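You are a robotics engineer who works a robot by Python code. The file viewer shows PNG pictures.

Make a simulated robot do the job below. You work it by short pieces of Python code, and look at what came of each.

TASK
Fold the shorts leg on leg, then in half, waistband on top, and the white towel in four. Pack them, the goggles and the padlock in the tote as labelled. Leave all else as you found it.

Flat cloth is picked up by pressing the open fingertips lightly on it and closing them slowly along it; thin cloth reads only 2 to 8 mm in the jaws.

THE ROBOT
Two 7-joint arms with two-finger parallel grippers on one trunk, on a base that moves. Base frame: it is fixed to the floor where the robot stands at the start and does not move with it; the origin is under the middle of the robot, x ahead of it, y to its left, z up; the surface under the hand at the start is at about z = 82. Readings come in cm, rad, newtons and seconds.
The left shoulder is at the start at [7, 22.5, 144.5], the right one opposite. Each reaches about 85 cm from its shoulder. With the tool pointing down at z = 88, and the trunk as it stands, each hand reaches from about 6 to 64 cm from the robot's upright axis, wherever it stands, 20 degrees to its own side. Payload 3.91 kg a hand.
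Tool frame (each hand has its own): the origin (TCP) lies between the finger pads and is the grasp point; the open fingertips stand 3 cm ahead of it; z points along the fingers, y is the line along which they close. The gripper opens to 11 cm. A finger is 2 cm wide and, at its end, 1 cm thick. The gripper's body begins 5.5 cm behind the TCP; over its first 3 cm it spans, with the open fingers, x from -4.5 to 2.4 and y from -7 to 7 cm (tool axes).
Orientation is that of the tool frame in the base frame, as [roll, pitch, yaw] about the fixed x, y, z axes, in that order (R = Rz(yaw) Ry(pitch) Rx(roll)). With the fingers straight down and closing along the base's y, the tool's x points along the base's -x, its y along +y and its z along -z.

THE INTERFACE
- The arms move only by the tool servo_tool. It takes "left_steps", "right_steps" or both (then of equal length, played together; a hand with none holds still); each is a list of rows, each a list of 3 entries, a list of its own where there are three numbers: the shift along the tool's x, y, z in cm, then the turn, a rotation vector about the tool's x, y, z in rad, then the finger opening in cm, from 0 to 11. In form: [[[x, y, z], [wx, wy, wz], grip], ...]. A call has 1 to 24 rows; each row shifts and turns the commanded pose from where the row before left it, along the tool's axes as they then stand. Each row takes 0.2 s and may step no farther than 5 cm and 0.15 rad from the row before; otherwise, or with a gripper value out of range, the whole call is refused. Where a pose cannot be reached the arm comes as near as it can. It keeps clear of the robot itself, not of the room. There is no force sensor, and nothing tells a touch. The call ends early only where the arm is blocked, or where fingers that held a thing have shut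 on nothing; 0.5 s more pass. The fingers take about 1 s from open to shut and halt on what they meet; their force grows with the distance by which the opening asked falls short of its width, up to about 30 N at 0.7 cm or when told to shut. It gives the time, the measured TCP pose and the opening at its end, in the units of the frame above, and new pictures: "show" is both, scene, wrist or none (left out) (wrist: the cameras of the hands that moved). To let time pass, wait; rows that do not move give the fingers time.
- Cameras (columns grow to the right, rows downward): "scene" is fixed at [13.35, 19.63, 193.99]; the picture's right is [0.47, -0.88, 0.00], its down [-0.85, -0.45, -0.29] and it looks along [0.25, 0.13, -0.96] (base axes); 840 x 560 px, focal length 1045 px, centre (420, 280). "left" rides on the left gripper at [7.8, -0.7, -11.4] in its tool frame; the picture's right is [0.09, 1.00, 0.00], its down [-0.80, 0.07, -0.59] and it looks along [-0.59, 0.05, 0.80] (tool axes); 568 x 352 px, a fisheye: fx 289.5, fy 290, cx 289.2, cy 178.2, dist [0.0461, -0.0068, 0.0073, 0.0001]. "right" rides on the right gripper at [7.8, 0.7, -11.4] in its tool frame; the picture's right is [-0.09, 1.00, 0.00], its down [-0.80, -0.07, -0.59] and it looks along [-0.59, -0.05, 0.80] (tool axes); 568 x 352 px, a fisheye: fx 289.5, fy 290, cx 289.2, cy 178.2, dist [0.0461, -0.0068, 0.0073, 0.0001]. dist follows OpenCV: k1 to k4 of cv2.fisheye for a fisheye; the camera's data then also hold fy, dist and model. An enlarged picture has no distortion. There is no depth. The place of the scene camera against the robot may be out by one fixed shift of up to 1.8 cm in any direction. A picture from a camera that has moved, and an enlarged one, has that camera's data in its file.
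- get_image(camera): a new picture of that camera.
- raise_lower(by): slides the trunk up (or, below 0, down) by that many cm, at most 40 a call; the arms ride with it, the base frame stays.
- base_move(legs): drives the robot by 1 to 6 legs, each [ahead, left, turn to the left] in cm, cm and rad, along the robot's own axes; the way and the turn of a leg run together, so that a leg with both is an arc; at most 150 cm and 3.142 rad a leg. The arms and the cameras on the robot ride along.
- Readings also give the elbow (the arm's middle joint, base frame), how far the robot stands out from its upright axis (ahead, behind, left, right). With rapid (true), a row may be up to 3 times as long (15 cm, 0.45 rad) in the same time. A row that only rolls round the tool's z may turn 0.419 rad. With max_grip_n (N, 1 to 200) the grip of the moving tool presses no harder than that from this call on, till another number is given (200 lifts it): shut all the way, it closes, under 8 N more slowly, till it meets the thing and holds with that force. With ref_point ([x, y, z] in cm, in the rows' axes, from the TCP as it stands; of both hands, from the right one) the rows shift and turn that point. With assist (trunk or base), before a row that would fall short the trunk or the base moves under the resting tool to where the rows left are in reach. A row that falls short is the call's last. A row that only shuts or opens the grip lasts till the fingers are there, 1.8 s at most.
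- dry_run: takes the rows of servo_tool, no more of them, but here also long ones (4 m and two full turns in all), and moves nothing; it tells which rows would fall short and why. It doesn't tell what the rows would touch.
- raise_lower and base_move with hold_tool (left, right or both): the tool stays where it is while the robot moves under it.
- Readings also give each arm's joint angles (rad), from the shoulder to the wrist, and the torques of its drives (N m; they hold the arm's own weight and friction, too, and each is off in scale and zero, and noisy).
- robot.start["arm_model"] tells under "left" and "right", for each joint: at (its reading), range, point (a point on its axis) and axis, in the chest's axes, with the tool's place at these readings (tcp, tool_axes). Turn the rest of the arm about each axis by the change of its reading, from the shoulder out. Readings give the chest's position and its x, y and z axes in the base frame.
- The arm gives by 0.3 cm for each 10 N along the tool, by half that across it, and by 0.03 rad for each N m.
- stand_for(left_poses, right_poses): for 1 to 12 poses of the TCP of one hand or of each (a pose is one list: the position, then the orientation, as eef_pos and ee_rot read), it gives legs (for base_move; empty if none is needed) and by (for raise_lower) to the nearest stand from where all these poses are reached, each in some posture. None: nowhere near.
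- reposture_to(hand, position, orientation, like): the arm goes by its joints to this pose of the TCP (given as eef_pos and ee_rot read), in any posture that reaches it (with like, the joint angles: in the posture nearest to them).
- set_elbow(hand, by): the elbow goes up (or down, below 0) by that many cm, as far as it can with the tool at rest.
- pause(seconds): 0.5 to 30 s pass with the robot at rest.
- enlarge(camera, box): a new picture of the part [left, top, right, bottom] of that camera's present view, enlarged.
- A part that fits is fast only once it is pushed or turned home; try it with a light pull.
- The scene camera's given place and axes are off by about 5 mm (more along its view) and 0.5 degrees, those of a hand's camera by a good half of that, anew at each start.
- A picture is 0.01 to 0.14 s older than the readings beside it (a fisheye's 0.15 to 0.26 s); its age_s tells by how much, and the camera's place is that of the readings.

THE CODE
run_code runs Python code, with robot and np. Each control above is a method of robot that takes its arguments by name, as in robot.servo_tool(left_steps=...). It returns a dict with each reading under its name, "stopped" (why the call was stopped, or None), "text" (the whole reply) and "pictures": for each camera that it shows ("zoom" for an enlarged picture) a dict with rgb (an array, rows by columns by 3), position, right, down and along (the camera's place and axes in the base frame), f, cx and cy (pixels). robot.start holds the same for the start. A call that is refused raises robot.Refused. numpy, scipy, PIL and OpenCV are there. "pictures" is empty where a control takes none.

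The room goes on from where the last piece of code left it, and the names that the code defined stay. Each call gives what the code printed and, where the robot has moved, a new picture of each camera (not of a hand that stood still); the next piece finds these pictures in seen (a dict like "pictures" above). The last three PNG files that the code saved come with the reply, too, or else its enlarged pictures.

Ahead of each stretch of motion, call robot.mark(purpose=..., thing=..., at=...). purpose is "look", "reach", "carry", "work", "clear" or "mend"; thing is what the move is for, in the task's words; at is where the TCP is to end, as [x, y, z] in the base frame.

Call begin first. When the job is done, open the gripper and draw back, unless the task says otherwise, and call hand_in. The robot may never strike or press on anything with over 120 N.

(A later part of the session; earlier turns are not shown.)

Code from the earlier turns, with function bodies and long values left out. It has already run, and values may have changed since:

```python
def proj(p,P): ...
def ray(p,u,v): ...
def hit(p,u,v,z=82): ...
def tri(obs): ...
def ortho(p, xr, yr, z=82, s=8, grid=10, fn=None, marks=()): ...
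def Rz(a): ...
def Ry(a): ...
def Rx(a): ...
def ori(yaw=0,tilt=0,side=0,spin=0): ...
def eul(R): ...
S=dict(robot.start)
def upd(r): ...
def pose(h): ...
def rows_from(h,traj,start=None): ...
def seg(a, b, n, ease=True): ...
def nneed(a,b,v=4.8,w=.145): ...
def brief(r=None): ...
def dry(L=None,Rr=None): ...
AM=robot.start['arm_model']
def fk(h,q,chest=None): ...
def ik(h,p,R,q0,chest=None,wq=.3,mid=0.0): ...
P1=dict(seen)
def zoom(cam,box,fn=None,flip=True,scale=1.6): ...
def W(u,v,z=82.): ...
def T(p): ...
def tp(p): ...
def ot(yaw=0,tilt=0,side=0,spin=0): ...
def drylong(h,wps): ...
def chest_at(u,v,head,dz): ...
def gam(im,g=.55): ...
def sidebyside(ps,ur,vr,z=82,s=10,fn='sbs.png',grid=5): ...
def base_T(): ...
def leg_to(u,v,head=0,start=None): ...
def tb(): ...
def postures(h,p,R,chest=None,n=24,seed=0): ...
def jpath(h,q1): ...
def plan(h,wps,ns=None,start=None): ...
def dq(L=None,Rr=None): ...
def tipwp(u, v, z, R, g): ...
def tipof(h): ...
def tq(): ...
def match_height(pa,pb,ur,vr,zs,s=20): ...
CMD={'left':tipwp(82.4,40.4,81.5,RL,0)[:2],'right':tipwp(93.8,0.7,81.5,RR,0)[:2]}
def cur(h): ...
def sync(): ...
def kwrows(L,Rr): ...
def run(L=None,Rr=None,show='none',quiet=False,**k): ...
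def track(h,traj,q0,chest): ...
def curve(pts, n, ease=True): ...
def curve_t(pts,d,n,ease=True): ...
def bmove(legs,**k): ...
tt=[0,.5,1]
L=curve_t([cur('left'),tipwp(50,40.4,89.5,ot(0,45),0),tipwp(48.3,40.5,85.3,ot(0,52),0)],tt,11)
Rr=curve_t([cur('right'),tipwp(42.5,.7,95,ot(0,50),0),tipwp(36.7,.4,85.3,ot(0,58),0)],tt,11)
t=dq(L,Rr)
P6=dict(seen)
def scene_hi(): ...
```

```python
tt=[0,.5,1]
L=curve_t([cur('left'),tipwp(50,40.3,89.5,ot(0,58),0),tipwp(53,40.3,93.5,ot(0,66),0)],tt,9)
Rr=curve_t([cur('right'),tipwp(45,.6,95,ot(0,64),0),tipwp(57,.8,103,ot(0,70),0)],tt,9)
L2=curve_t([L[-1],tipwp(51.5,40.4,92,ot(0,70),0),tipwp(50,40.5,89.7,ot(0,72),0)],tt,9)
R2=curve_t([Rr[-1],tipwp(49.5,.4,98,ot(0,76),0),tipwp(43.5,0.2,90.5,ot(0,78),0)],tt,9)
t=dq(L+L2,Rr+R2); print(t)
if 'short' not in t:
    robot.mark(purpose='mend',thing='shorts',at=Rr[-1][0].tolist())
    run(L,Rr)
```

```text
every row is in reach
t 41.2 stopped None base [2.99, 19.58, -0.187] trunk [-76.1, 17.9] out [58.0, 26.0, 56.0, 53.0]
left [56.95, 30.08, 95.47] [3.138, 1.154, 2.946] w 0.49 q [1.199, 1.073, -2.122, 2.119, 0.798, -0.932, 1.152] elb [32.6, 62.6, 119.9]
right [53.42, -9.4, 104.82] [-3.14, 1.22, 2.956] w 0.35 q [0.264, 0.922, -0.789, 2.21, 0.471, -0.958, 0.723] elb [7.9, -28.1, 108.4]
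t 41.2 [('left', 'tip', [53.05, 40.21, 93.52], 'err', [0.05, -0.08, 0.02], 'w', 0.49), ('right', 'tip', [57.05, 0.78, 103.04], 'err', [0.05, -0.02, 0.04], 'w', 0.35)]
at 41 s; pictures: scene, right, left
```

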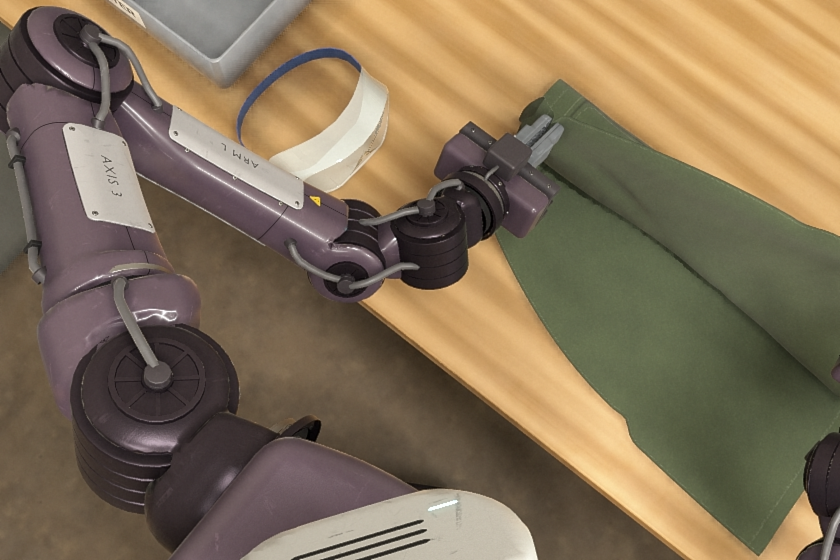

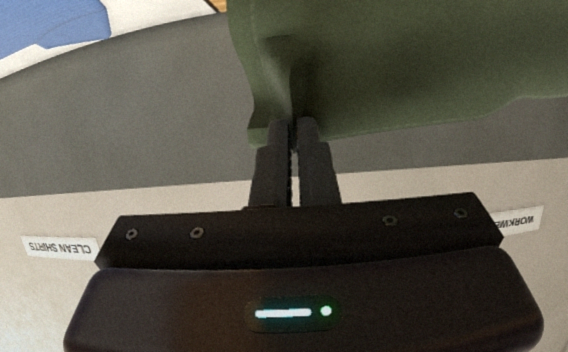

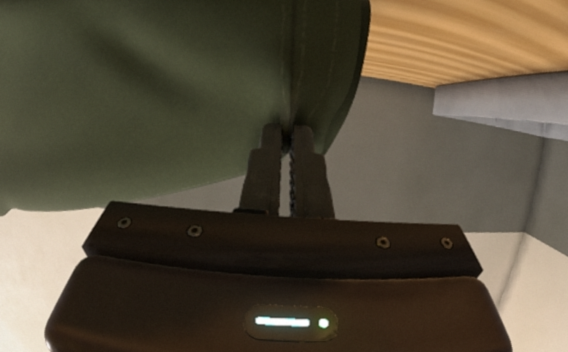

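```python
L=curve_t([cur('left'),tipwp(57,40.2,96,ot(0,66),0),tipwp(61,40.2,97.3,ot(0,66),0)],tt,6)
Rr=curve_t([cur('right'),tipwp(62,1.2,106,ot(0,70),0),tipwp(66,1.5,107.5,ot(0,70),0)],tt,6)
L2=curve_t([L[-1],tipwp(55,40.3,95,ot(0,70),0),tipwp(51,40.5,90.5,ot(0,72),0)],tt,12)
R2=curve_t([Rr[-1],tipwp(54,.8,102,ot(0,74),0),tipwp(45.5,0.2,92.5,ot(0,78),0)],tt,12)
t=dq(L+L2,Rr+R2); print(t)
if 'short' not in t:
    robot.mark(purpose='mend',thing='shorts',at=R2[-1][0].tolist())
    run(L+L2,Rr+R2); P7=robot.get_image(camera='scene')['pictures']
    sidebyside([P6['scene'],P7['scene']],(25,75),(-10,52),z=82.5,s=12)
```

```text
every row is in reach
t 46.5 stopped None base [2.99, 19.58, -0.187] trunk [-76.1, 17.9] out [52.0, 26.0, 54.0, 52.0]
left [54.77, 30.65, 92.26] [3.136, 1.258, 2.948] w 0.52 q [0.955, 0.976, -2.094, 2.007, 1.192, -0.784, 0.885] elb [32.3, 60.9, 115.3]
right [41.82, -7.82, 93.84] [3.136, 1.367, 2.944] w 0.35 q [-0.049, 0.913, -1.14, 2.142, 1.15, -0.374, 0.403] elb [1.6, -26.5, 106.8]
t 46.5 [('left', 'tip', [50.91, 40.37, 90.58], 'err', [-0.09, -0.13, 0.07], 'w', 0.52), ('right', 'tip', [45.48, 0.14, 92.45], 'err', [-0.02, -0.05, -0.07], 'w', 0.35)]
at 47 s; pictures: scene, right, left, sbs.png
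```

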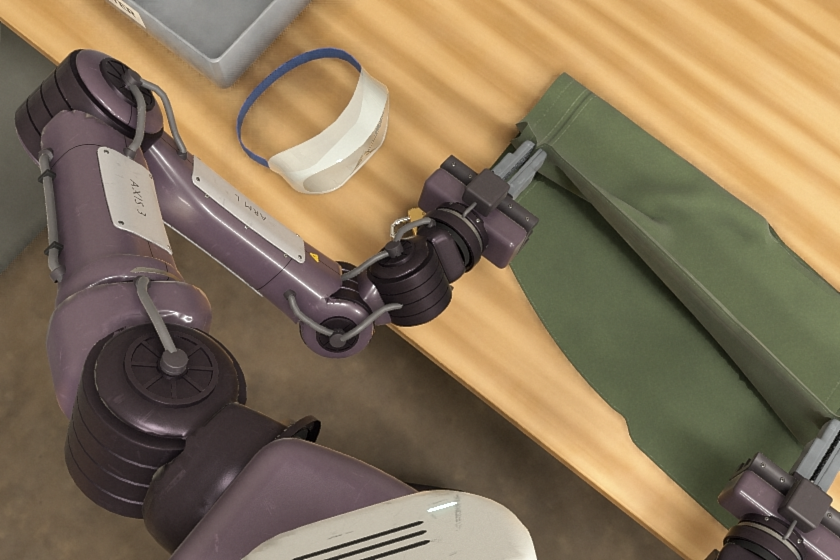

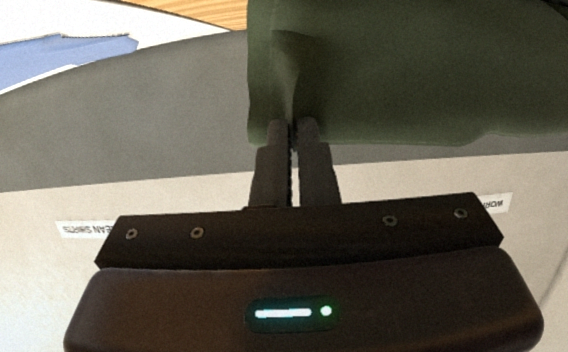

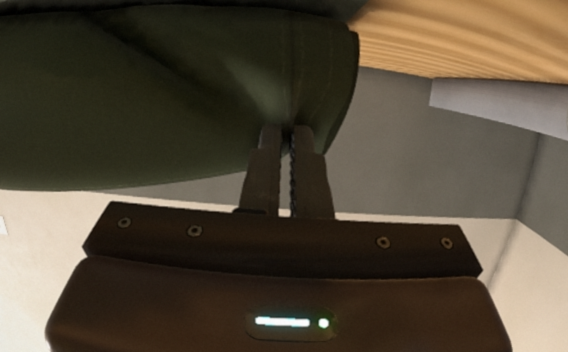

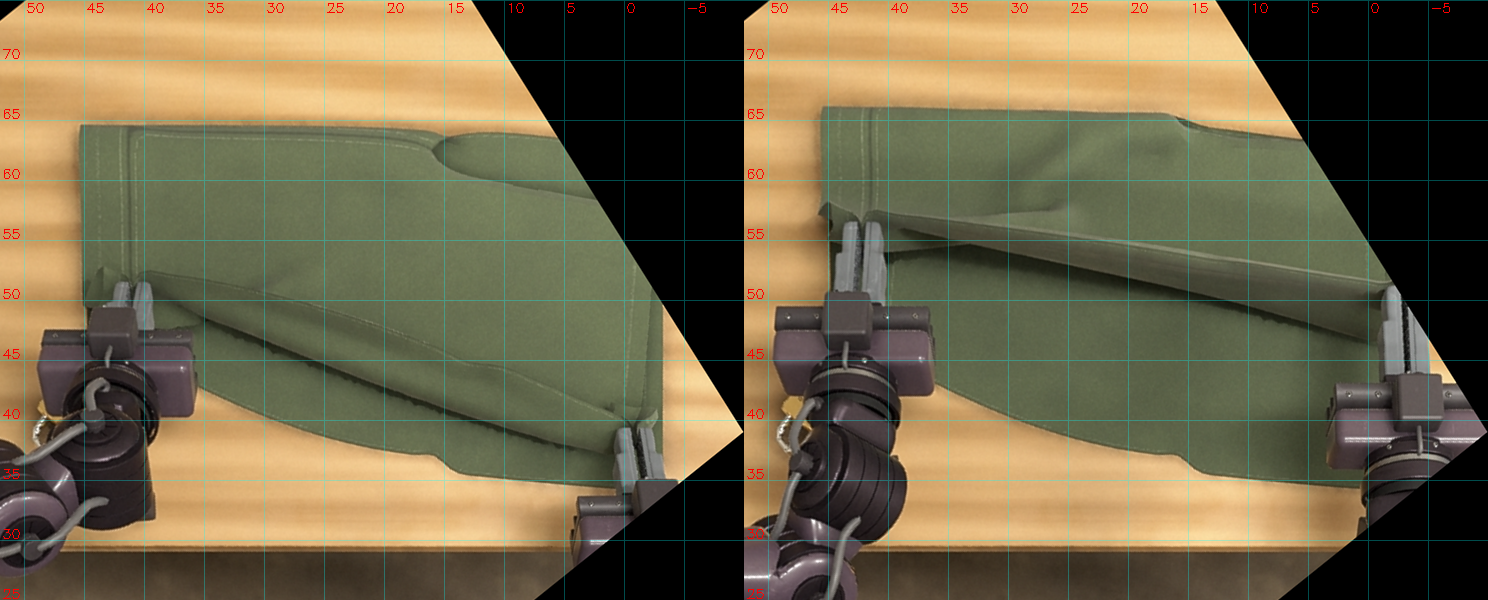

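```python
a=tipwp(48.8,40.5,87,ot(0,65),0); b=tipwp(40.6,0,88.2,ot(0,77),0)
L=seg(cur('left'),a,5); Rr=seg(cur('right'),b,5)
def hold(wp,gs,d=(0,0,0)):
    return [(wp[0]+W(*d)*(i+1)/len(gs),wp[1],g) for i,g in enumerate(gs)]
L2=hold(a,[1.5,2.5,3.5,3.5],(-.8,0,0)); R2=hold(b,[1.5,2.5,3.5,3.5],(-.8,0,0))
L3=seg(L2[-1],tipwp(39,41,93,ot(0,45),4.5),6); R3=seg(R2[-1],tipwp(29,0,93,ot(0,55),4.5),6)
t=dq(L+L2+L3,Rr+R2+R3); print(t)
if 'short' not in t:
    robot.mark(purpose='work',thing='shorts',at=b[0].tolist())
    run(L,Rr,quiet=True)
    robot.mark(purpose='clear',thing='shorts',at=R3[-1][0].tolist())
    run(L2+L3,R2+R3); P8=robot.get_image(camera='scene')['pictures']
    sidebyside([P7['scene'],P8['scene']],(25,75),(-10,52),z=82.5,s=12)
```

```text
left hand would fall short: row 15 (row 15: joint 4 at its end (1 is at the shoulder); short by 0.5 cm and 0.017 rad; the last pose is in reach with the trunk moved by 5.0 cm; with assist the robot looks for a place from which the rows are in reach)
right hand
at 47 s; pictures: scene
```

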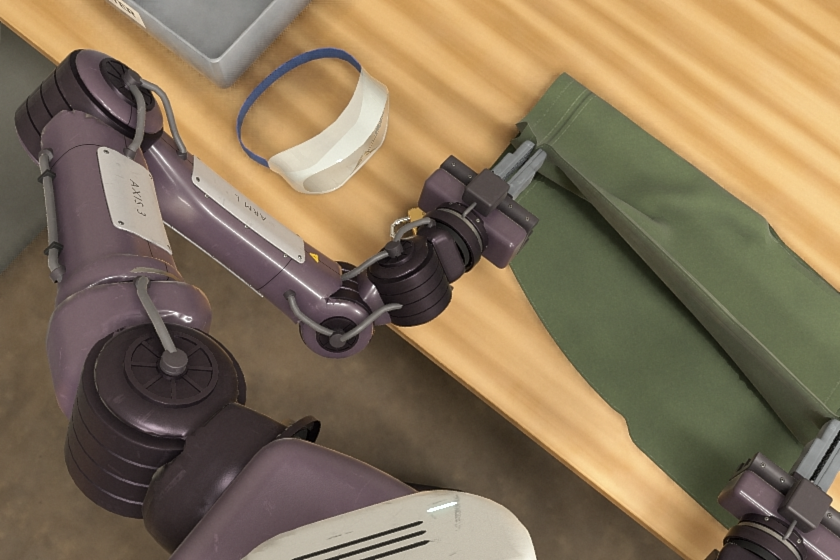

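```python
L3=seg(L2[-1],tipwp(41.5,41,90.5,ot(0,50),4.5),5); R3=seg(R2[-1],tipwp(32.5,-1,89.5,ot(0,62),4.5),5)
t=dq(L+L2+L3,Rr+R2+R3); print(t)
if 'short' not in t:
    robot.mark(purpose='work',thing='shorts',at=b[0].tolist())
    run(L,Rr,quiet=True)
    robot.mark(purpose='clear',thing='shorts',at=R3[-1][0].tolist())
    run(L2+L3,R2+R3); P8=robot.get_image(camera='scene')['pictures']
    sidebyside([P7['scene'],P8['scene']],(25,75),(-10,52),z=82.5,s=12)
```

```text
every row is in reach
t 48.1 [('left', 'tip', [48.72, 40.23, 87.08], 'err', [-0.08, -0.27, 0.08], 'w', 0.52), ('right', 'tip', [40.59, 0.01, 88.18], 'err', [-0.01, -0.01, -0.02], 'w', 0.35)]
t 50.5 stopped None base [2.99, 19.58, -0.187] trunk [-76.1, 17.9] out [43.0, 26.0, 58.0, 55.0]
left [46.18, 32.86, 93.13] [-3.138, 0.874, 2.958] w 4.52 q [1.033, 1.3, -2.061, 2.393, 0.623, -1.009, 1.154] elb [26.8, 66.5, 120.8]
right [29.11, -6.68, 91.61] [3.136, 1.082, 2.951] w 4.44 q [-0.391, 1.065, -1.183, 2.395, 1.276, -0.374, 0.293] elb [-4.1, -28.2, 111.3]
t 50.5 [('left', 'tip', [41.51, 40.93, 90.59], 'err', [0.0, -0.07, 0.09], 'w', 4.52), ('right', 'tip', [32.49, -1.1, 89.5], 'err', [-0.01, -0.11, -0.0], 'w', 4.44)]
at 51 s; pictures: scene, right, left, sbs.png
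```

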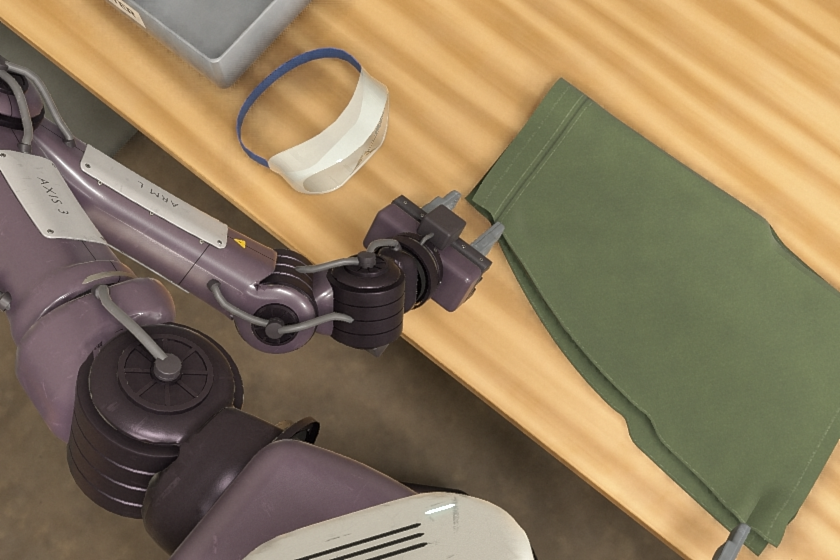

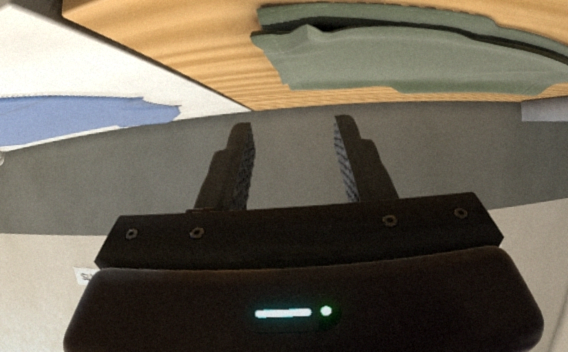

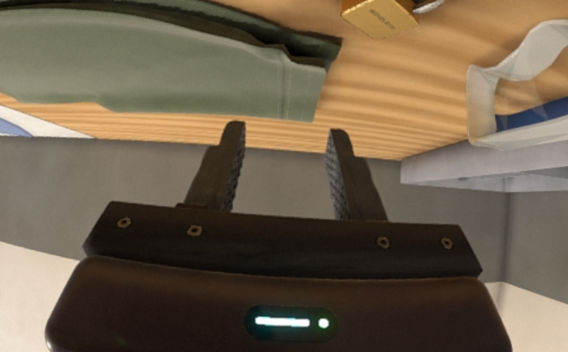

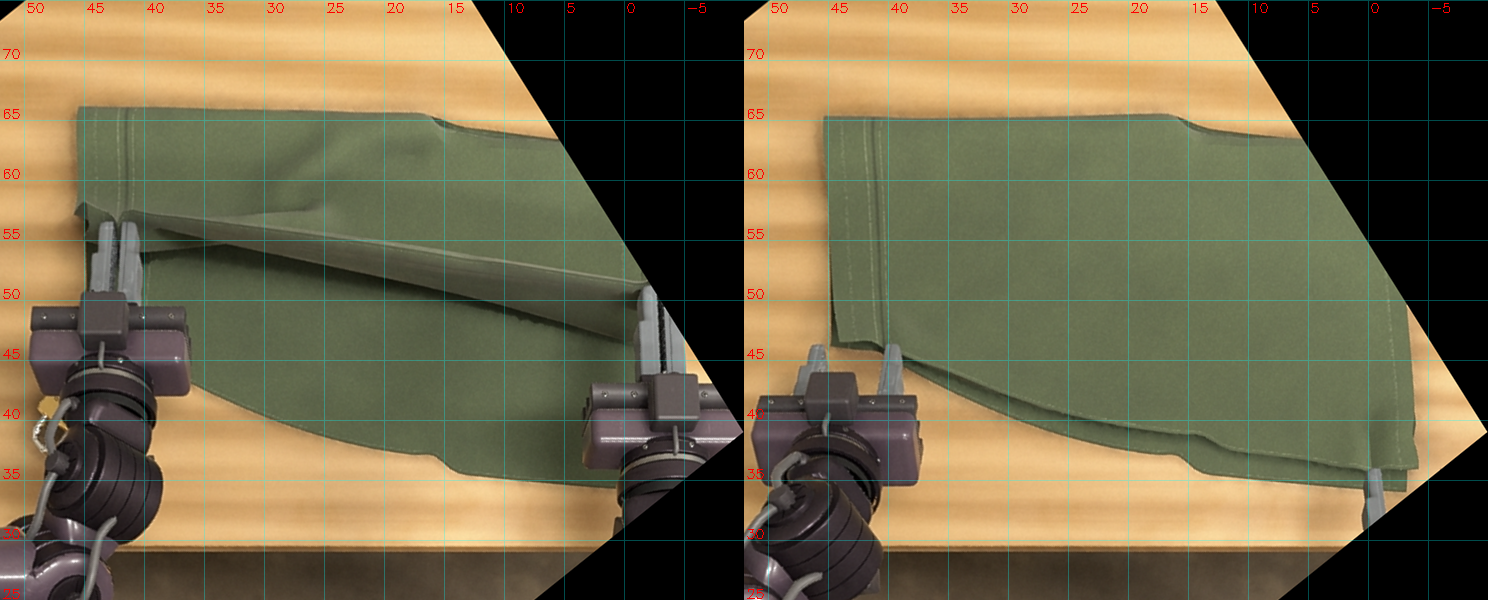

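```python
for yaw,sg in((-90,-1),(90,1)):
  for t0,t1 in((-10,75),(0,70)):
    wps=[tipwp(48,20,97,ot(yaw/2,20),6),tipwp(55,42.4,91,ot(yaw,sg*t0),6),tipwp(55,42.4,82.5,ot(yaw,sg*t0),6),tipwp(55,37,91,ot(yaw,sg*15),0),tipwp(55,21,99,ot(yaw,sg*45),0),tipwp(55,9,95,ot(yaw,sg*(t1-8)),0),tipwp(55,2.5,87.5,ot(yaw,sg*t1),0),tipwp(55,-6,91,ot(yaw,sg*(t1-15)),0)]
    print(yaw,t0,t1,dq(None,wps))
```

```text
-90 -10 75 right hand would fall short: row 1, 2, 3, 4, 5, 6, 7, 8 (row 1: the arm would meet the robot's body; short by 24.1 cm and 0.89 rad; another posture of the arm reaches the last pose; with assist the robot looks for a place from which the rows are in reach)
-90 0 70 right hand would fall short: row 1, 2, 3, 4, 5, 6, 7, 8 (row 1: the arm would meet the robot's body; short by 24.1 cm and 0.89 rad; another posture of the arm reaches the last pose; with assist the robot looks for a place from which the rows are in reach)
90 -10 75 right hand would fall short: row 1, 2, 3, 4, 5, 6, 7, 8 (row 1: the arm would meet the robot's body; short by 8.2 cm and 0.314 rad; another posture of the arm reaches the last pose; with assist the robot looks for a place from which the rows are in reach)
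90 0 70 right hand would fall short: row 1, 2, 3, 4, 5, 6, 7, 8 (row 1: the arm would meet the robot's body; short by 8.2 cm and 0.314 rad; another posture of the arm reaches the last pose; with assist the robot looks for a place from which the rows are in reach)
at 51 s; pictures: scene
```

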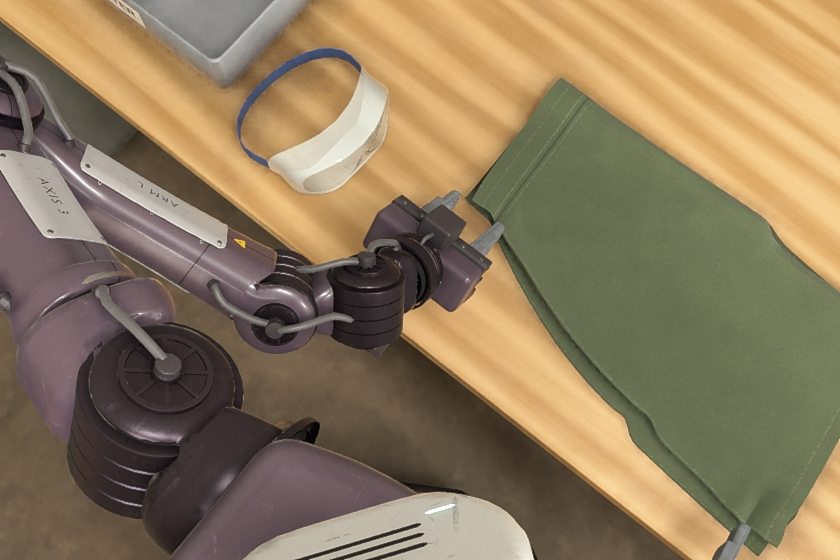

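```python
def dfull(L=None,Rr=None): return robot.dry_run(**kwrows(L,Rr))['text']
for yaw,sg in((-90,-1),(90,1)):
  for t0,t1 in((-10,75),(0,70)):
    wps=[tipwp(52,0,96,ot(yaw/6,30),6),tipwp(57,20,96,ot(yaw/2,10),6),tipwp(55,42.4,91,ot(yaw,sg*t0),6),tipwp(55,42.4,82.5,ot(yaw,sg*t0),6),tipwp(55,37,91,ot(yaw,sg*15),0),tipwp(55,21,99,ot(yaw,sg*45),0),tipwp(55,9,95,ot(yaw,sg*(t1-8)),0),tipwp(55,2.5,87.5,ot(yaw,sg*t1),0),tipwp(55,-6,91,ot(yaw,sg*(t1-15)),0)]
    lw=[tipwp(45,55,98,ot(0,30),4.5)]+[tipwp(48,62,100,ot(0,20),4.5)]*8
    print(yaw,t0,t1,dfull(lw,wps)[:330])
```

```text
-90 -10 75 right hand would fall short: row 3, 4, 5, 6, 7, 8, 9 (row 3: the arm would meet the robot's body; short by 18.2 cm and 0.611 rad; another posture of the arm reaches the last pose; with assist the robot looks for a place from which the rows are in reach)
-90 0 70 right hand would fall short: row 3, 4, 5, 6, 7, 8, 9 (row 3: the arm would meet the robot's body; short by 17.9 cm and 0.646 rad; another posture of the arm reaches the last pose; with assist the robot looks for a place from which the rows are in reach)
90 -10 75 right hand would fall short: row 3, 4, 5 (row 3: the arm would meet the robot's body; short by 13.7 cm and 0.506 rad; another posture of the arm reaches the last pose; with assist the robot looks for a place from which the rows are in reach)
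90 0 70 right hand would fall short: row 3, 4, 5 (row 3: the arm would meet the robot's body; short by 11.2 cm and 0.384 rad; another posture of the arm reaches the last pose; with assist the robot looks for a place from which the rows are in reach)
at 51 s; pictures: scene
```

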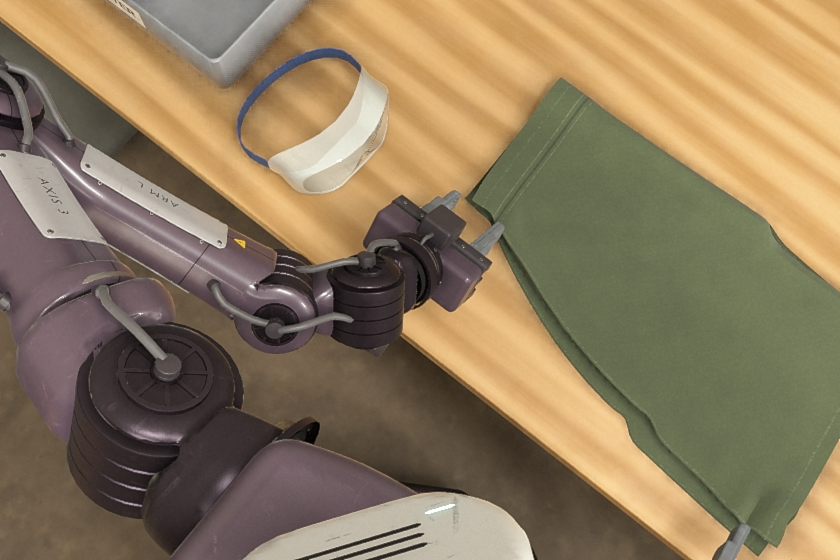

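```python
def ridden(u,v,head,dz=0):
    u0,v0,h0=base_T(); Rr_=Rz(head-h0); out={}
    for h in('left','right'):
        p,R=CMD[h]; out[h]=(W(u,v,dz)+Rr_@(p-W(u0,v0,0)),Rr_@R)
    return out
def dhyp(stand,L=None,Rr=None,n=230):
    c=ridden(*stand); kw={}
    if L: kw['left_steps']=rows_from('left',L,c['left'])
    if Rr: kw['right_steps']=rows_from('right',Rr,c['right'])
    t=robot.dry_run(**kw)['text']
    return ' | '.join(x[:n] for x in t.split('\n'))
for stand in [(0,0,-30),(3,0,-20),(5,-5,-15),(0,5,-35),(8,-5,0)]:
  for t0,t1 in((25,-50),(15,-60)):
    yaw=-90
    wps=[tipwp(50,30,97,ot(-50,30),6),tipwp(55,43,91,ot(yaw,t0),6),tipwp(55,42.4,82.5,ot(yaw,t0),6),tipwp(55,37,91,ot(yaw,5),0),tipwp(55,21,99,ot(yaw,-25),0),tipwp(55,9,95,ot(yaw,t1+8),0),tipwp(55,2.5,87.5,ot(yaw,t1),0),tipwp(55,-6,91,ot(yaw,t1+15),0)]
    print(stand,t0,t1,dhyp(stand,wps,n=150))
```

```text
(0, 0, -30) 25 -50 left hand would fall short: row 6, 7, 8 (row 6: joint 2, 5 at its end (1 is at the shoulder); short by 5.6 cm and 0.14 rad; another posture of the arm
(0, 0, -30) 15 -60 left hand would fall short: row 6, 7, 8 (row 6: joint 2, 5 at its end (1 is at the shoulder); short by 7.7 cm and 0.279 rad; the last pose is in reach
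(3, 0, -20) 25 -50 left hand would fall short: row 7, 8 (row 7: joint 3, 5 at its end (1 is at the shoulder); short by 8.0 cm and 0.122 rad; the last pose is in reach wi
(3, 0, -20) 15 -60 left hand would fall short: row 6, 7, 8 (row 6: joint 3, 5 at its end (1 is at the shoulder); short by 4.6 cm and 0.175 rad; no clear posture reaches 
(5, -5, -15) 25 -50 left hand would fall short: row 7, 8 (row 7: joint 3, 5 at its end (1 is at the shoulder); short by 5.3 cm and 0.087 rad; another posture of the arm r
(5, -5, -15) 15 -60 left hand would fall short: row 6, 7, 8 (row 6: joint 3, 5 at its end (1 is at the shoulder); short by 3.1 cm and 0.122 rad; the last pose is in reach
(0, 5, -35) 25 -50 left hand would fall short: row 6, 7, 8 (row 6: joint 2, 5 at its end (1 is at the shoulder); short by 5.8 cm and 0.14 rad; the last pose is in reach 
(0, 5, -35) 15 -60 left hand would fall short: row 6, 7, 8 (row 6: joint 2, 5 at its end (1 is at the shoulder); short by 8.0 cm and 0.279 rad; the last pose is in reach
(8, -5, 0) 25 -50 left hand would fall short: row 7, 8 (row 7: the arm would meet the robot's body; short by 8.9 cm and 0.122 rad; no clear posture reaches the last pos
(8, -5, 0) 15 -60 left hand would fall short: row 6, 7, 8 (row 6: joint 3, 5 at its end (1 is at the shoulder); short by 2.3 cm and 0.087 rad; no clear posture reaches
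at 51 s; pictures: scene
```

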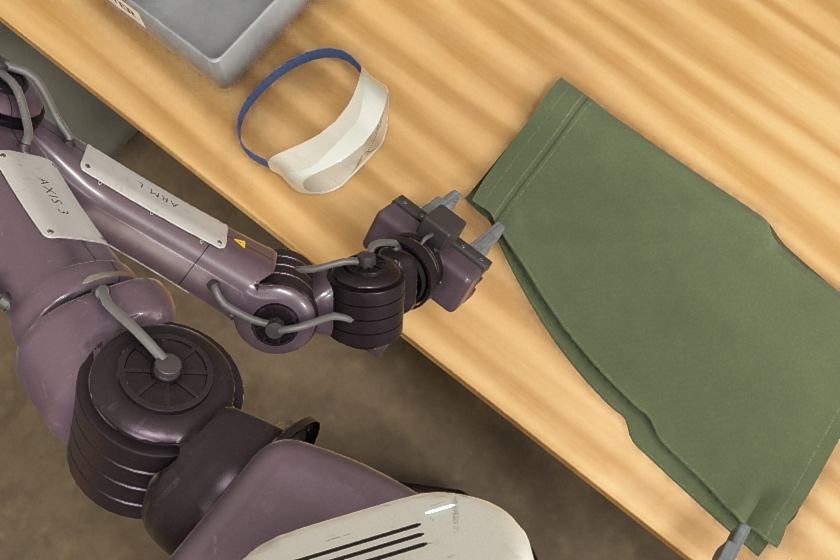

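```python
for stand in [(8,30,0),(3,22,25),(8,20,25),(5,12,35),(10,15,35),(0,25,35)]:
  for yaw,sg in((-90,-1),(90,1)):
    t0,t1=-5,68
    wps=[tipwp(57,25,98,ot(yaw/4,25),6),tipwp(55,42.4,91,ot(yaw,sg*t0),6),tipwp(55,42.4,82.5,ot(yaw,sg*t0),6),tipwp(55,37,91,ot(yaw,sg*15),0),tipwp(55,21,99,ot(yaw,sg*45),0),tipwp(55,9,95,ot(yaw,sg*(t1-8)),0),tipwp(55,2.5,87.5,ot(yaw,sg*t1),0),tipwp(55,-5,91,ot(yaw,sg*(t1-20)),0)]
    c=ridden(*stand)['left']; lw=[(c[0]+W(0,6,6),c[1],4.5)]+[(c[0]+W(0,12,10),c[1],4.5)]*7
    print(stand,yaw,dhyp(stand,lw,wps,n=140))
```

```text
(8, 30, 0) -90 right hand would fall short: row 1, 2, 3, 4, 5, 6, 7, 8 (row 1: the arm would meet the robot's body; short by 20.6 cm and 0.611 rad; another
(8, 30, 0) 90 right hand would fall short: row 1, 2, 3, 4, 5, 6, 7, 8 (row 1: the arm would meet the robot's body; short by 4.2 cm and 0.122 rad; another 
(3, 22, 25) -90 right hand would fall short: row 1, 2, 3, 4, 5, 6, 7, 8 (row 1: the arm would meet the robot's body; short by 16.7 cm and 0.82 rad; another 
(3, 22, 25) 90 right hand would fall short: row 1, 2, 3, 4, 5, 6, 7, 8 (row 1: the arm would meet the robot's body; short by 2.6 cm and 0.087 rad; another 
(8, 20, 25) -90 right hand would fall short: row 1, 2, 3, 4, 5, 6, 7, 8 (row 1: the arm would meet the robot's body; short by 15.1 cm and 0.838 rad; another
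(8, 20, 25) 90 right hand would fall short: row 1, 2, 3, 4, 5, 6, 7, 8 (row 1: the arm would meet the robot's body; short by 3.0 cm and 0.105 rad; another 
(5, 12, 35) -90 right hand would fall short: row 1, 2, 3, 4, 5, 6, 7, 8 (row 1: the arm would meet the robot's body; short by 16.8 cm and 0.942 rad; another
(5, 12, 35) 90 right hand would fall short: row 1, 2, 3, 4, 5, 6, 7, 8 (row 1: the arm would meet the robot's body; short by 3.1 cm and 0.105 rad; another 
(10, 15, 35) -90 right hand would fall short: row 1, 2, 3, 4, 5, 6, 7, 8 (row 1: the arm would meet the robot's body; short by 13.3 cm and 0.96 rad; another 
(10, 15, 35) 90 right hand would fall short: row 1, 2, 3, 4, 5, 6, 7, 8 (row 1: the arm would meet the robot's body; short by 9.3 cm and 0.401 rad; another 
(0, 25, 35) -90 right hand would fall short: row 1, 2, 3, 4, 5, 6, 7, 8 (row 1: the arm would meet the robot's body; short by 14.9 cm and 0.838 rad; another
(0, 25, 35) 90 right hand would fall short: row 1, 2, 7 (row 1: joint 4 at its end (1 is at the shoulder); short by 15.2 cm and 0.489 rad; another posture
at 51 s; pictures: scene
```

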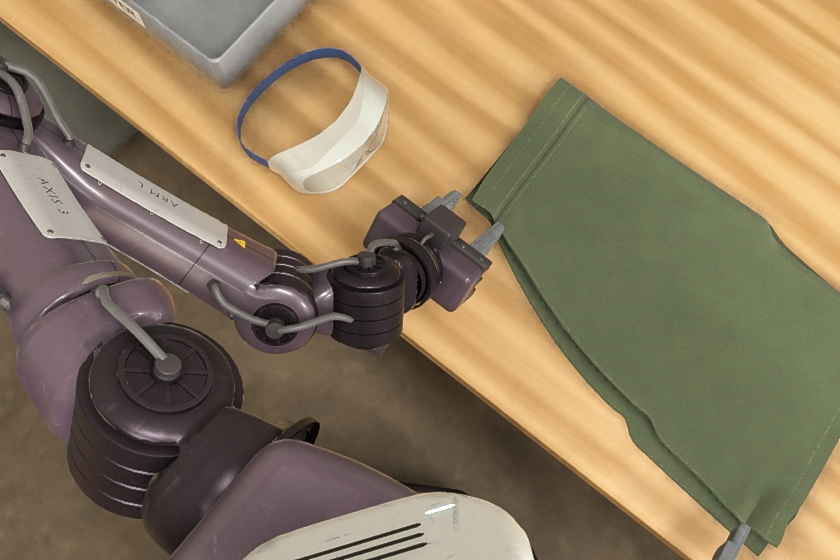

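```python
def foldwps(yaw,sg,t0,t1):
    return [tipwp(55,42.4,91,ot(yaw,sg*t0),6),tipwp(55,42.4,82.5,ot(yaw,sg*t0),6),tipwp(55,37,91,ot(yaw,sg*15),0),tipwp(55,29,97,ot(yaw,sg*30),0),tipwp(55,21,99,ot(yaw,sg*45),0),tipwp(55,9,95,ot(yaw,sg*(t1-8)),0),tipwp(55,2.5,87.5,ot(yaw,sg*t1),0),tipwp(55,-5,91,ot(yaw,sg*(t1-20)),0)]
def track2(h,traj,q0,chest,mid=.6):
    q=np.array(q0,float); rg=np.array(AM[h]['range']); res=[]
    for p,R,g in traj:
        q,e,ea,pts=ik(h,p,R,q,chest,wq=.6,mid=mid); el=chest[1].T@(pts[3]-chest[0])
        res.append((q,e+20*ea,np.min(np.minimum(q-rg[:,0],rg[:,1]-q)),el))
    return res
for stand in [(-.7,19.8,0),(8,28,0),(5,20,20),(8,20,25),(3,25,30),(12,25,10)]:
  for yaw,sg,j7 in((-90,-1,2.5),(90,1,0)):
    res=track2('right',foldwps(yaw,sg,-5,68),[1.6,.4,-2.1,1.2,-1,.1,j7],chest_at(*stand,-18))
    print(stand,yaw,'err',round(max(r[1] for r in res),2),'margin',round(min(r[2] for r in res),2),np.round(res[0][0],2),np.round(res[1][3]),np.round(res[-2][0],2),np.round(res[-2][3]))
```

```text
(-0.7, 19.8, 0) -90 err 12.4 margin 0.02 [ 0.62 -0.38 -0.73  1.11  0.01 -1.7   2.36] [ 26. -10. -19.] [ 0.89  0.23  1.63  0.05 -1.45 -1.93  2.3 ] [ 29. -32. -18.]
(-0.7, 19.8, 0) 90 err 11.1 margin 0.02 [ 1.43 -0.38 -1.55  0.64 -1.38 -0.19  0.99] [ 27. -10. -18.] [ 1.1   0.73 -1.53  0.88 -0.9   1.08  0.26] [ 28. -41. -11.]
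(8, 28, 0) -90 err 14.78 margin 0.02 [ 0.62 -0.38 -0.87  1.15  0.55 -1.95  1.94] [ 21. -10. -23.] [ 0.79  0.37  1.69  0.05 -1.21 -1.99  1.95] [ 26. -35. -19.]
(8, 28, 0) 90 err 1.7 margin 0.02 [ 1.55 -0.38 -1.81  0.84 -1.45  0.11  1.23] [ 32. -10. -10.] [ 1.09  1.09 -1.67  1.21 -0.72  1.14  0.31] [ 20. -48.  -8.]
(5, 20, 20) -90 err 14.84 margin 0.02 [ 0.64 -0.29 -0.48  1.16  0.04 -1.92  2.43] [ 24. -13. -23.] [ 0.72 -0.29  1.56  1.45  0.   -1.99  0.8 ] [ 26. -16. -22.]
(5, 20, 20) 90 err 0.02 margin 0.07 [ 1.61 -0.23 -2.    0.77 -1.38  0.32  1.36] [ 34. -12.  -5.] [ 0.94  1.49 -1.79  1.53  0.01  1.02  0.8 ] [ 10. -53.  -3.]
(8, 20, 25) -90 err 16.62 margin 0.02 [ 0.52 -0.22 -0.46  1.37  0.01 -1.99  2.51] [ 21. -16. -25.] [ 0.69 -0.36  1.67  1.66  0.   -1.99  0.72] [ 25. -14. -22.]
(8, 20, 25) 90 err 0.01 margin 0.12 [ 1.65 -0.03 -1.96  1.11 -1.34  0.25  1.58] [ 36. -18.  -3.] [ 1.01  1.65 -2.01  1.65  0.18  1.    0.83] [  6. -53.  -1.]
(3, 25, 30) -90 err 16.62 margin 0.02 [ 0.46 -0.07 -0.28  1.49  0.   -1.99  2.38] [ 20. -21. -27.] [ 0.42  0.74  2.21  0.05 -1.05 -1.99  1.72] [ 14. -44. -20.]
(3, 25, 30) 90 err 0.12 margin 0.02 [ 1.69  0.27 -2.    1.28 -1.32  0.22  1.53] [ 36. -27.  -2.] [ 1.53  1.69 -2.55  1.39  0.3   1.2   0.95] [  4. -53.  -2.]
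(12, 25, 10) -90 err 16.71 margin 0.02 [ 0.45 -0.31 -0.68  1.39  0.   -1.99  2.47] [ 19. -13. -26.] [ 0.62 -0.38  1.44  1.49  0.01 -1.99  0.72] [ 23. -13. -23.]
(12, 25, 10) 90 err 0.01 margin 0.11 [ 1.66 -0.23 -1.93  1.15 -1.35  0.23  1.56] [ 35. -12.  -3.] [ 0.98  1.46 -1.77  1.58 -0.27  1.04  0.56] [ 11. -52.  -3.]
at 51 s; pictures: none, as the robot has not moved
```

```python
for stand in [(2,10,35),(4,12,30),(3,14,30),(5,10,35)]:
  for yaw,sg,j7 in((-90,-1,-1.6),(90,1,1.5)):
    ch=chest_at(*stand,-18)
    wps=foldwps(yaw,sg,-5,68); wps[0]=tipwp(55,42.4,95,ot(yaw,-5*sg),6)
    res=track2('right',wps,[1.6,.1,-2.1,1.2,-1.2,.2,j7],ch)
    print(stand,yaw,'err',round(max(r[1] for r in res),2),'margin',round(min(r[2] for r in res),2),np.round(res[0][0],2),np.round(res[1][3]),np.round(res[-2][0],2),np.round(res[-2][3]))
    q0=np.array(S['right_joint angles']); out=[]
    for t in np.linspace(0,1,7):
        P,Q,pts=fk('right',q0+(res[0][0]-q0)*t,ch); out.append(np.round(T(P+3*Q[:,2])).tolist())
    print('    ',out)
    print('    ',dhyp(stand,None,[tipwp(57,20,100,ot(35+(yaw-35)/4,35),6)]+wps,n=140))
```

```text
(2, 10, 35) -90 err 1.3 margin 0.02 [ 1.75 -0.26 -2.54  0.64 -1.11  0.9  -1.54] [ 34. -12.  -6.] [ 1.01  1.62 -2.04  1.65  0.37  0.84 -2.12] [  6. -53.  -1.]
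     [[41.0, 12.0, 90.0], [33.0, 28.0, 88.0], [21.0, 39.0, 85.0], [13.0, 41.0, 79.0], [19.0, 39.0, 72.0], [38.0, 39.0, 76.0], [55.0, 42.0, 95.0]]
     right hand would fall short: row 1, 2, 3, 4, 5, 6, 7, 8, 9 (row 1: the arm would meet the robot's body; short by 16.2 cm and 0.541 rad; anot
(2, 10, 35) 90 err 1.3 margin 0.02 [ 1.75 -0.26 -2.53  0.63 -1.13  0.89  1.59] [ 34. -12.  -6.] [ 1.01  1.62 -2.04  1.65  0.37  0.84  1.02] [  6. -53.  -1.]
     [[41.0, 12.0, 90.0], [33.0, 28.0, 87.0], [21.0, 39.0, 85.0], [13.0, 41.0, 79.0], [19.0, 39.0, 72.0], [38.0, 39.0, 76.0], [55.0, 42.0, 95.0]]
     right hand would fall short: row 1, 3 (row 1: joint 4 at its end (1 is at the shoulder); short by 14.5 cm and 0.349 rad; another posture of 
(4, 12, 30) -90 err 0.77 margin 0.02 [ 1.77 -0.31 -2.43  0.68 -1.17  0.81 -1.57] [ 34. -11.  -5.] [ 1.    1.59 -1.98  1.67  0.25  0.85 -2.2 ] [  7. -53.  -1.]
     [[43.0, 11.0, 90.0], [37.0, 28.0, 88.0], [26.0, 40.0, 86.0], [18.0, 45.0, 81.0], [22.0, 43.0, 75.0], [39.0, 42.0, 78.0], [55.0, 42.0, 95.0]]
     right hand would fall short: row 1, 2, 3, 4, 5, 6, 7, 8, 9 (row 1: the arm would meet the robot's body; short by 16.0 cm and 0.489 rad; anot
(4, 12, 30) 90 err 0.77 margin 0.02 [ 1.76 -0.31 -2.41  0.67 -1.19  0.8   1.55] [ 34. -11.  -5.] [ 1.01  1.59 -1.98  1.67  0.25  0.85  0.94] [  7. -53.  -1.]
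     [[43.0, 11.0, 90.0], [37.0, 28.0, 88.0], [26.0, 40.0, 86.0], [18.0, 45.0, 81.0], [23.0, 43.0, 75.0], [39.0, 42.0, 78.0], [55.0, 42.0, 95.0]]
     right hand would fall short: row 1, 2, 3 (row 1: joint 4 at its end (1 is at the shoulder); short by 14.3 cm and 0.401 rad; another posture 
(3, 14, 30) -90 err 0.02 margin 0.02 [ 1.77 -0.22 -2.31  0.75 -1.24  0.69 -1.64] [ 34. -12.  -4.] [ 1.02  1.59 -2.    1.61  0.28  0.91 -2.17] [  7. -53.  -1.]
     [[42.0, 13.0, 90.0], [36.0, 29.0, 88.0], [27.0, 42.0, 86.0], [20.0, 47.0, 82.0], [24.0, 46.0, 76.0], [40.0, 43.0, 79.0], [55.0, 42.0, 95.0]]
     right hand would fall short: row 1, 2, 3, 4, 5, 6, 7, 8, 9 (row 1: the arm would meet the robot's body; short by 15.3 cm and 0.471 rad; anot
(3, 14, 30) 90 err 0.02 margin 0.03 [ 1.76 -0.22 -2.29  0.74 -1.26  0.67  1.49] [ 34. -12.  -4.] [ 1.02  1.59 -2.01  1.61  0.28  0.91  0.97] [  7. -53.  -1.]
     [[42.0, 13.0, 90.0], [36.0, 29.0, 88.0], [27.0, 42.0, 86.0], [21.0, 47.0, 81.0], [25.0, 46.0, 76.0], [40.0, 44.0, 79.0], [55.0, 42.0, 95.0]]
     right hand would fall short: row 1, 2 (row 1: joint 4 at its end (1 is at the shoulder); short by 14.4 cm and 0.401 rad; another posture of 
(5, 10, 35) -90 err 0.03 margin 0.02 [ 1.76 -0.21 -2.31  0.74 -1.25  0.7  -1.57] [ 34. -12.  -5.] [ 1.03  1.67 -2.09  1.74  0.35  0.81 -2.18] [  5. -53.  -0.]
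     [[44.0, 12.0, 90.0], [37.0, 28.0, 88.0], [27.0, 40.0, 86.0], [20.0, 44.0, 81.0], [24.0, 43.0, 75.0], [40.0, 42.0, 78.0], [55.0, 42.0, 95.0]]
     right hand would fall short: row 1, 2, 3, 4, 5, 6, 7, 8, 9 (row 1: the arm would meet the robot's body; short by 15.2 cm and 0.559 rad; anot
(5, 10, 35) 90 err 0.03 margin 0.02 [ 1.75 -0.21 -2.3   0.73 -1.26  0.68  1.55] [ 34. -12.  -5.] [ 1.05  1.68 -2.11  1.74  0.35  0.81  0.95] [  5. -53.  -0.]
     [[44.0, 12.0, 90.0], [37.0, 28.0, 88.0], [27.0, 40.0, 86.0], [20.0, 44.0, 81.0], [24.0, 43.0, 75.0], [40.0, 42.0, 78.0], [55.0, 42.0, 95.0]]
     right hand would fall short: row 1, 2 (row 1: joint 4 at its end (1 is at the shoulder); short by 14.0 cm and 0.367 rad; another posture of
at 51 s; pictures: scene
```

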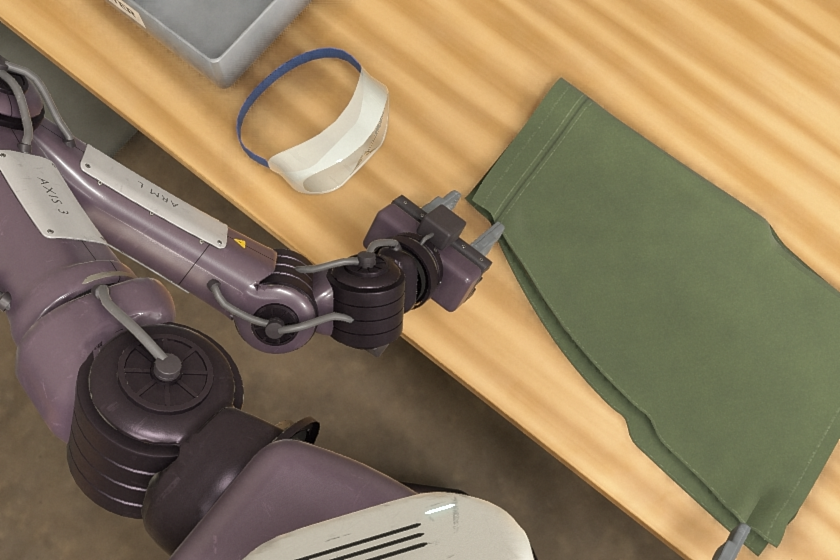

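```python
for stand in [(5,14,30),(6,12,35),(6,18,25)]:
  for v1,z1,y1,tl in [(30,90,40,50),(25,91,50,45),(35,91,60,35),(20,90,35,55)]:
    wps=foldwps(90,1,-5,68)
    print(stand,v1,z1,y1,tl,dhyp(stand,None,[tipwp(58,v1,z1,ot(y1,tl),6)]+wps,n=140))
```

```text
(5, 14, 30) 30 90 40 50 every row is in reach
(5, 14, 30) 25 91 50 45 every row is in reach
(5, 14, 30) 35 91 60 35 every row is in reach
(5, 14, 30) 20 90 35 55 every row is in reach
(6, 12, 35) 30 90 40 50 every row is in reach
(6, 12, 35) 25 91 50 45 every row is in reach
(6, 12, 35) 35 91 60 35 every row is in reach
(6, 12, 35) 20 90 35 55 every row is in reach
(6, 18, 25) 30 90 40 50 every row is in reach
(6, 18, 25) 25 91 50 45 every row is in reach
(6, 18, 25) 35 91 60 35 every row is in reach
(6, 18, 25) 20 90 35 55 every row is in reach
at 51 s; pictures: scene
```

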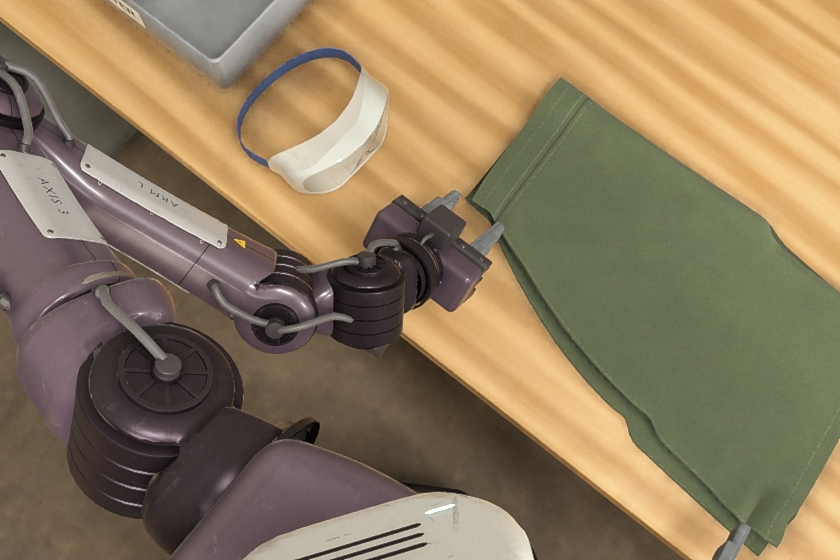

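```python
robot.mark(purpose='reach',thing='shorts',at=W(55,42.4,85.5).tolist())
r=bmove([leg_to(5,14,30)])
RW=ot(90,-5)
Rr=curve([cur('right'),tipwp(54,28,91,ot(55,40),6),tipwp(55,41.5,90,RW,6)],14)
t=dq(None,Rr+foldwps(90,1,-5,68)[1:]); print(t)
if 'short' not in t:
    run(None,Rr)
```

```text
t 52.5 stopped None base [7.45, 12.48, 0.332] trunk [-76.1, 17.9] out [43.0, 26.0, 58.0, 55.0]
left [38.19, 45.59, 93.13] [-3.136, 0.874, -2.81] w 4.52 q [1.033, 1.3, -2.063, 2.393, 0.627, -1.007, 1.152] elb [4.8, 65.3, 120.8]
right [42.79, 2.78, 91.64] [3.136, 1.084, -2.817] w 4.44 q [-0.391, 1.065, -1.185, 2.395, 1.276, -0.372, 0.291] elb [24.5, -32.3, 111.3]
base(T) [ 4.98 13.65 29.82] [('left', [28.97, 51.94, 93.13], 4.52), ('right', [41.51, 10.75, 91.64], 4.44)]
every row is in reach
Traceback (most recent call last):
  File "code42", line 7, in <module>
    run(None,Rr)
    ~~~^^^^^^^^^
  File "code26", line 13, in run
    r=upd(robot.servo_tool(**kw,**k))
          ~~~~~~~~~~~~~~~~^^^^^^^^^^
Refused: row 8 steps farther than a row can; nothing moved
at 52 s; pictures: scene, right, left
```

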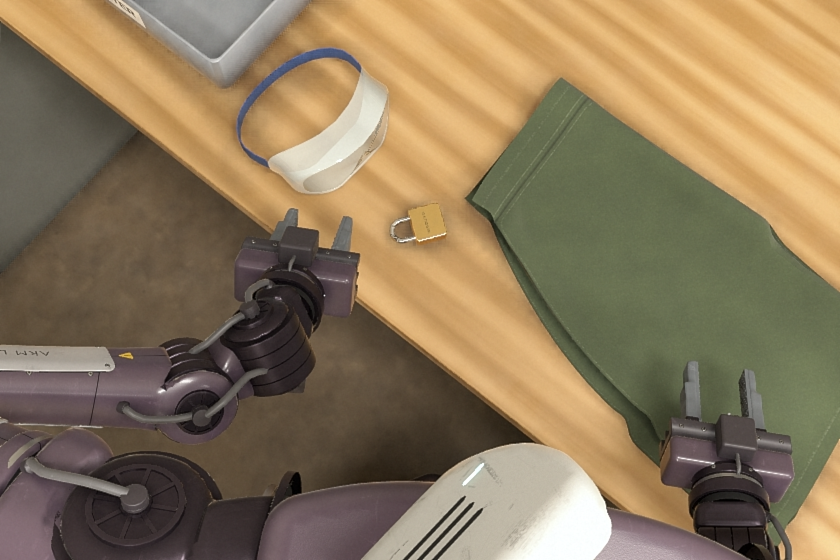

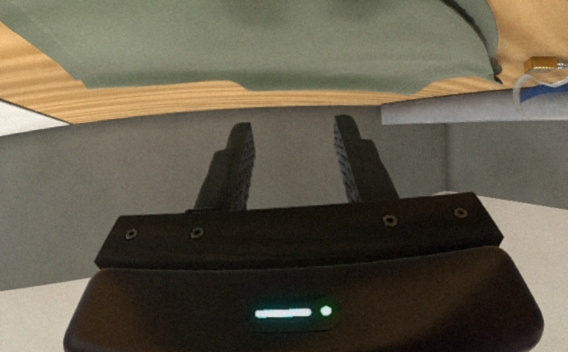

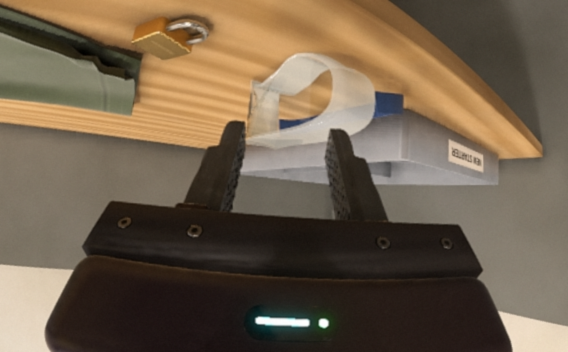

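```python
P9=dict(seen); zg=zoom('left',[110,0,430,180]); zg9=zg
def okrows(h,X,v=4.9,w=.148):
    rows=rows_from(h,X,CMD[h]); return all(np.linalg.norm(r[0])<=v and np.linalg.norm(r[1])<=w for r in rows)
def auto(Lw=None,Rw=None,nmin=2,v=4.9,w=.148,tt=None):
    for n in range(nmin,60):
        f=(lambda h,X: curve([cur(h)]+X,n)) if tt is None else (lambda h,X: curve_t([cur(h)]+X,tt,n))
        L=f('left',Lw) if Lw else None; Rr=f('right',Rw) if Rw else None
        if (not L or okrows('left',L,v,w)) and (not Rr or okrows('right',Rr,v,w)): return L,Rr
def go(Lw=None,Rw=None,purpose=None,thing=None,nmin=2,v=4.9,w=.148,tt=None,**k):
    L,Rr=auto(Lw,Rw,nmin,v,w,tt); return play(L,Rr,purpose,thing,**k)
def play(L,Rr,purpose=None,thing=None,**k):
    n=len(L or Rr); st=int(np.ceil(n/24)); idx=list(range(n-1,-1,-st))[::-1]
    t=dfull([L[i] for i in idx] if L else None,[Rr[i] for i in idx] if Rr else None)
    if 'short' in t: print('NOT RUN',n,t); return None
    if purpose: robot.mark(purpose=purpose,thing=thing,at=(Rr or L)[-1][0].tolist())
    m=int(np.ceil(n/st))
    for i in range(0,n,m):
        r=run(L[i:i+m] if L else None,Rr[i:i+m] if Rr else None,**k)
        if r['stopped']: break
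    return r
r=go(None,[tipwp(54,28,91,ot(55,40),6),tipwp(55,41.5,90,RW,6)],'reach','shorts')
pr=robot.get_image(camera='right')['pictures']['right']
ortho(tp(pr),(40,70),(32,56),z=83,s=30,grid=5,fn='o_r.png');
```

```text
t 56.1 stopped None base [7.46, 12.47, 0.332] trunk [-76.1, 17.9] out [64.0, 26.0, 58.0, 29.0]
left [38.35, 45.58, 93.16] [-3.138, 0.874, -2.81] w 4.52 q [1.026, 1.3, -2.061, 2.4, 0.646, -1.011, 1.133] elb [4.8, 65.3, 120.7]
right [62.1, 30.7, 93.08] [3.14, -0.084, -1.759] w 5.94 q [1.513, -0.134, -1.792, 0.654, -1.471, 0.112, 1.319] elb [47.2, 8.6, 124.4]
t 56.1 [('left', 'tip', [31.13, 53.09, 90.62], 'err', [0.16, 0.02, 0.03], 'w', 4.52), ('right', 'tip', [55.24, 41.54, 90.02], 'err', [0.25, 0.03, 0.02], 'w', 5.94)]
at 56 s; pictures: scene, right, o_r.png
```

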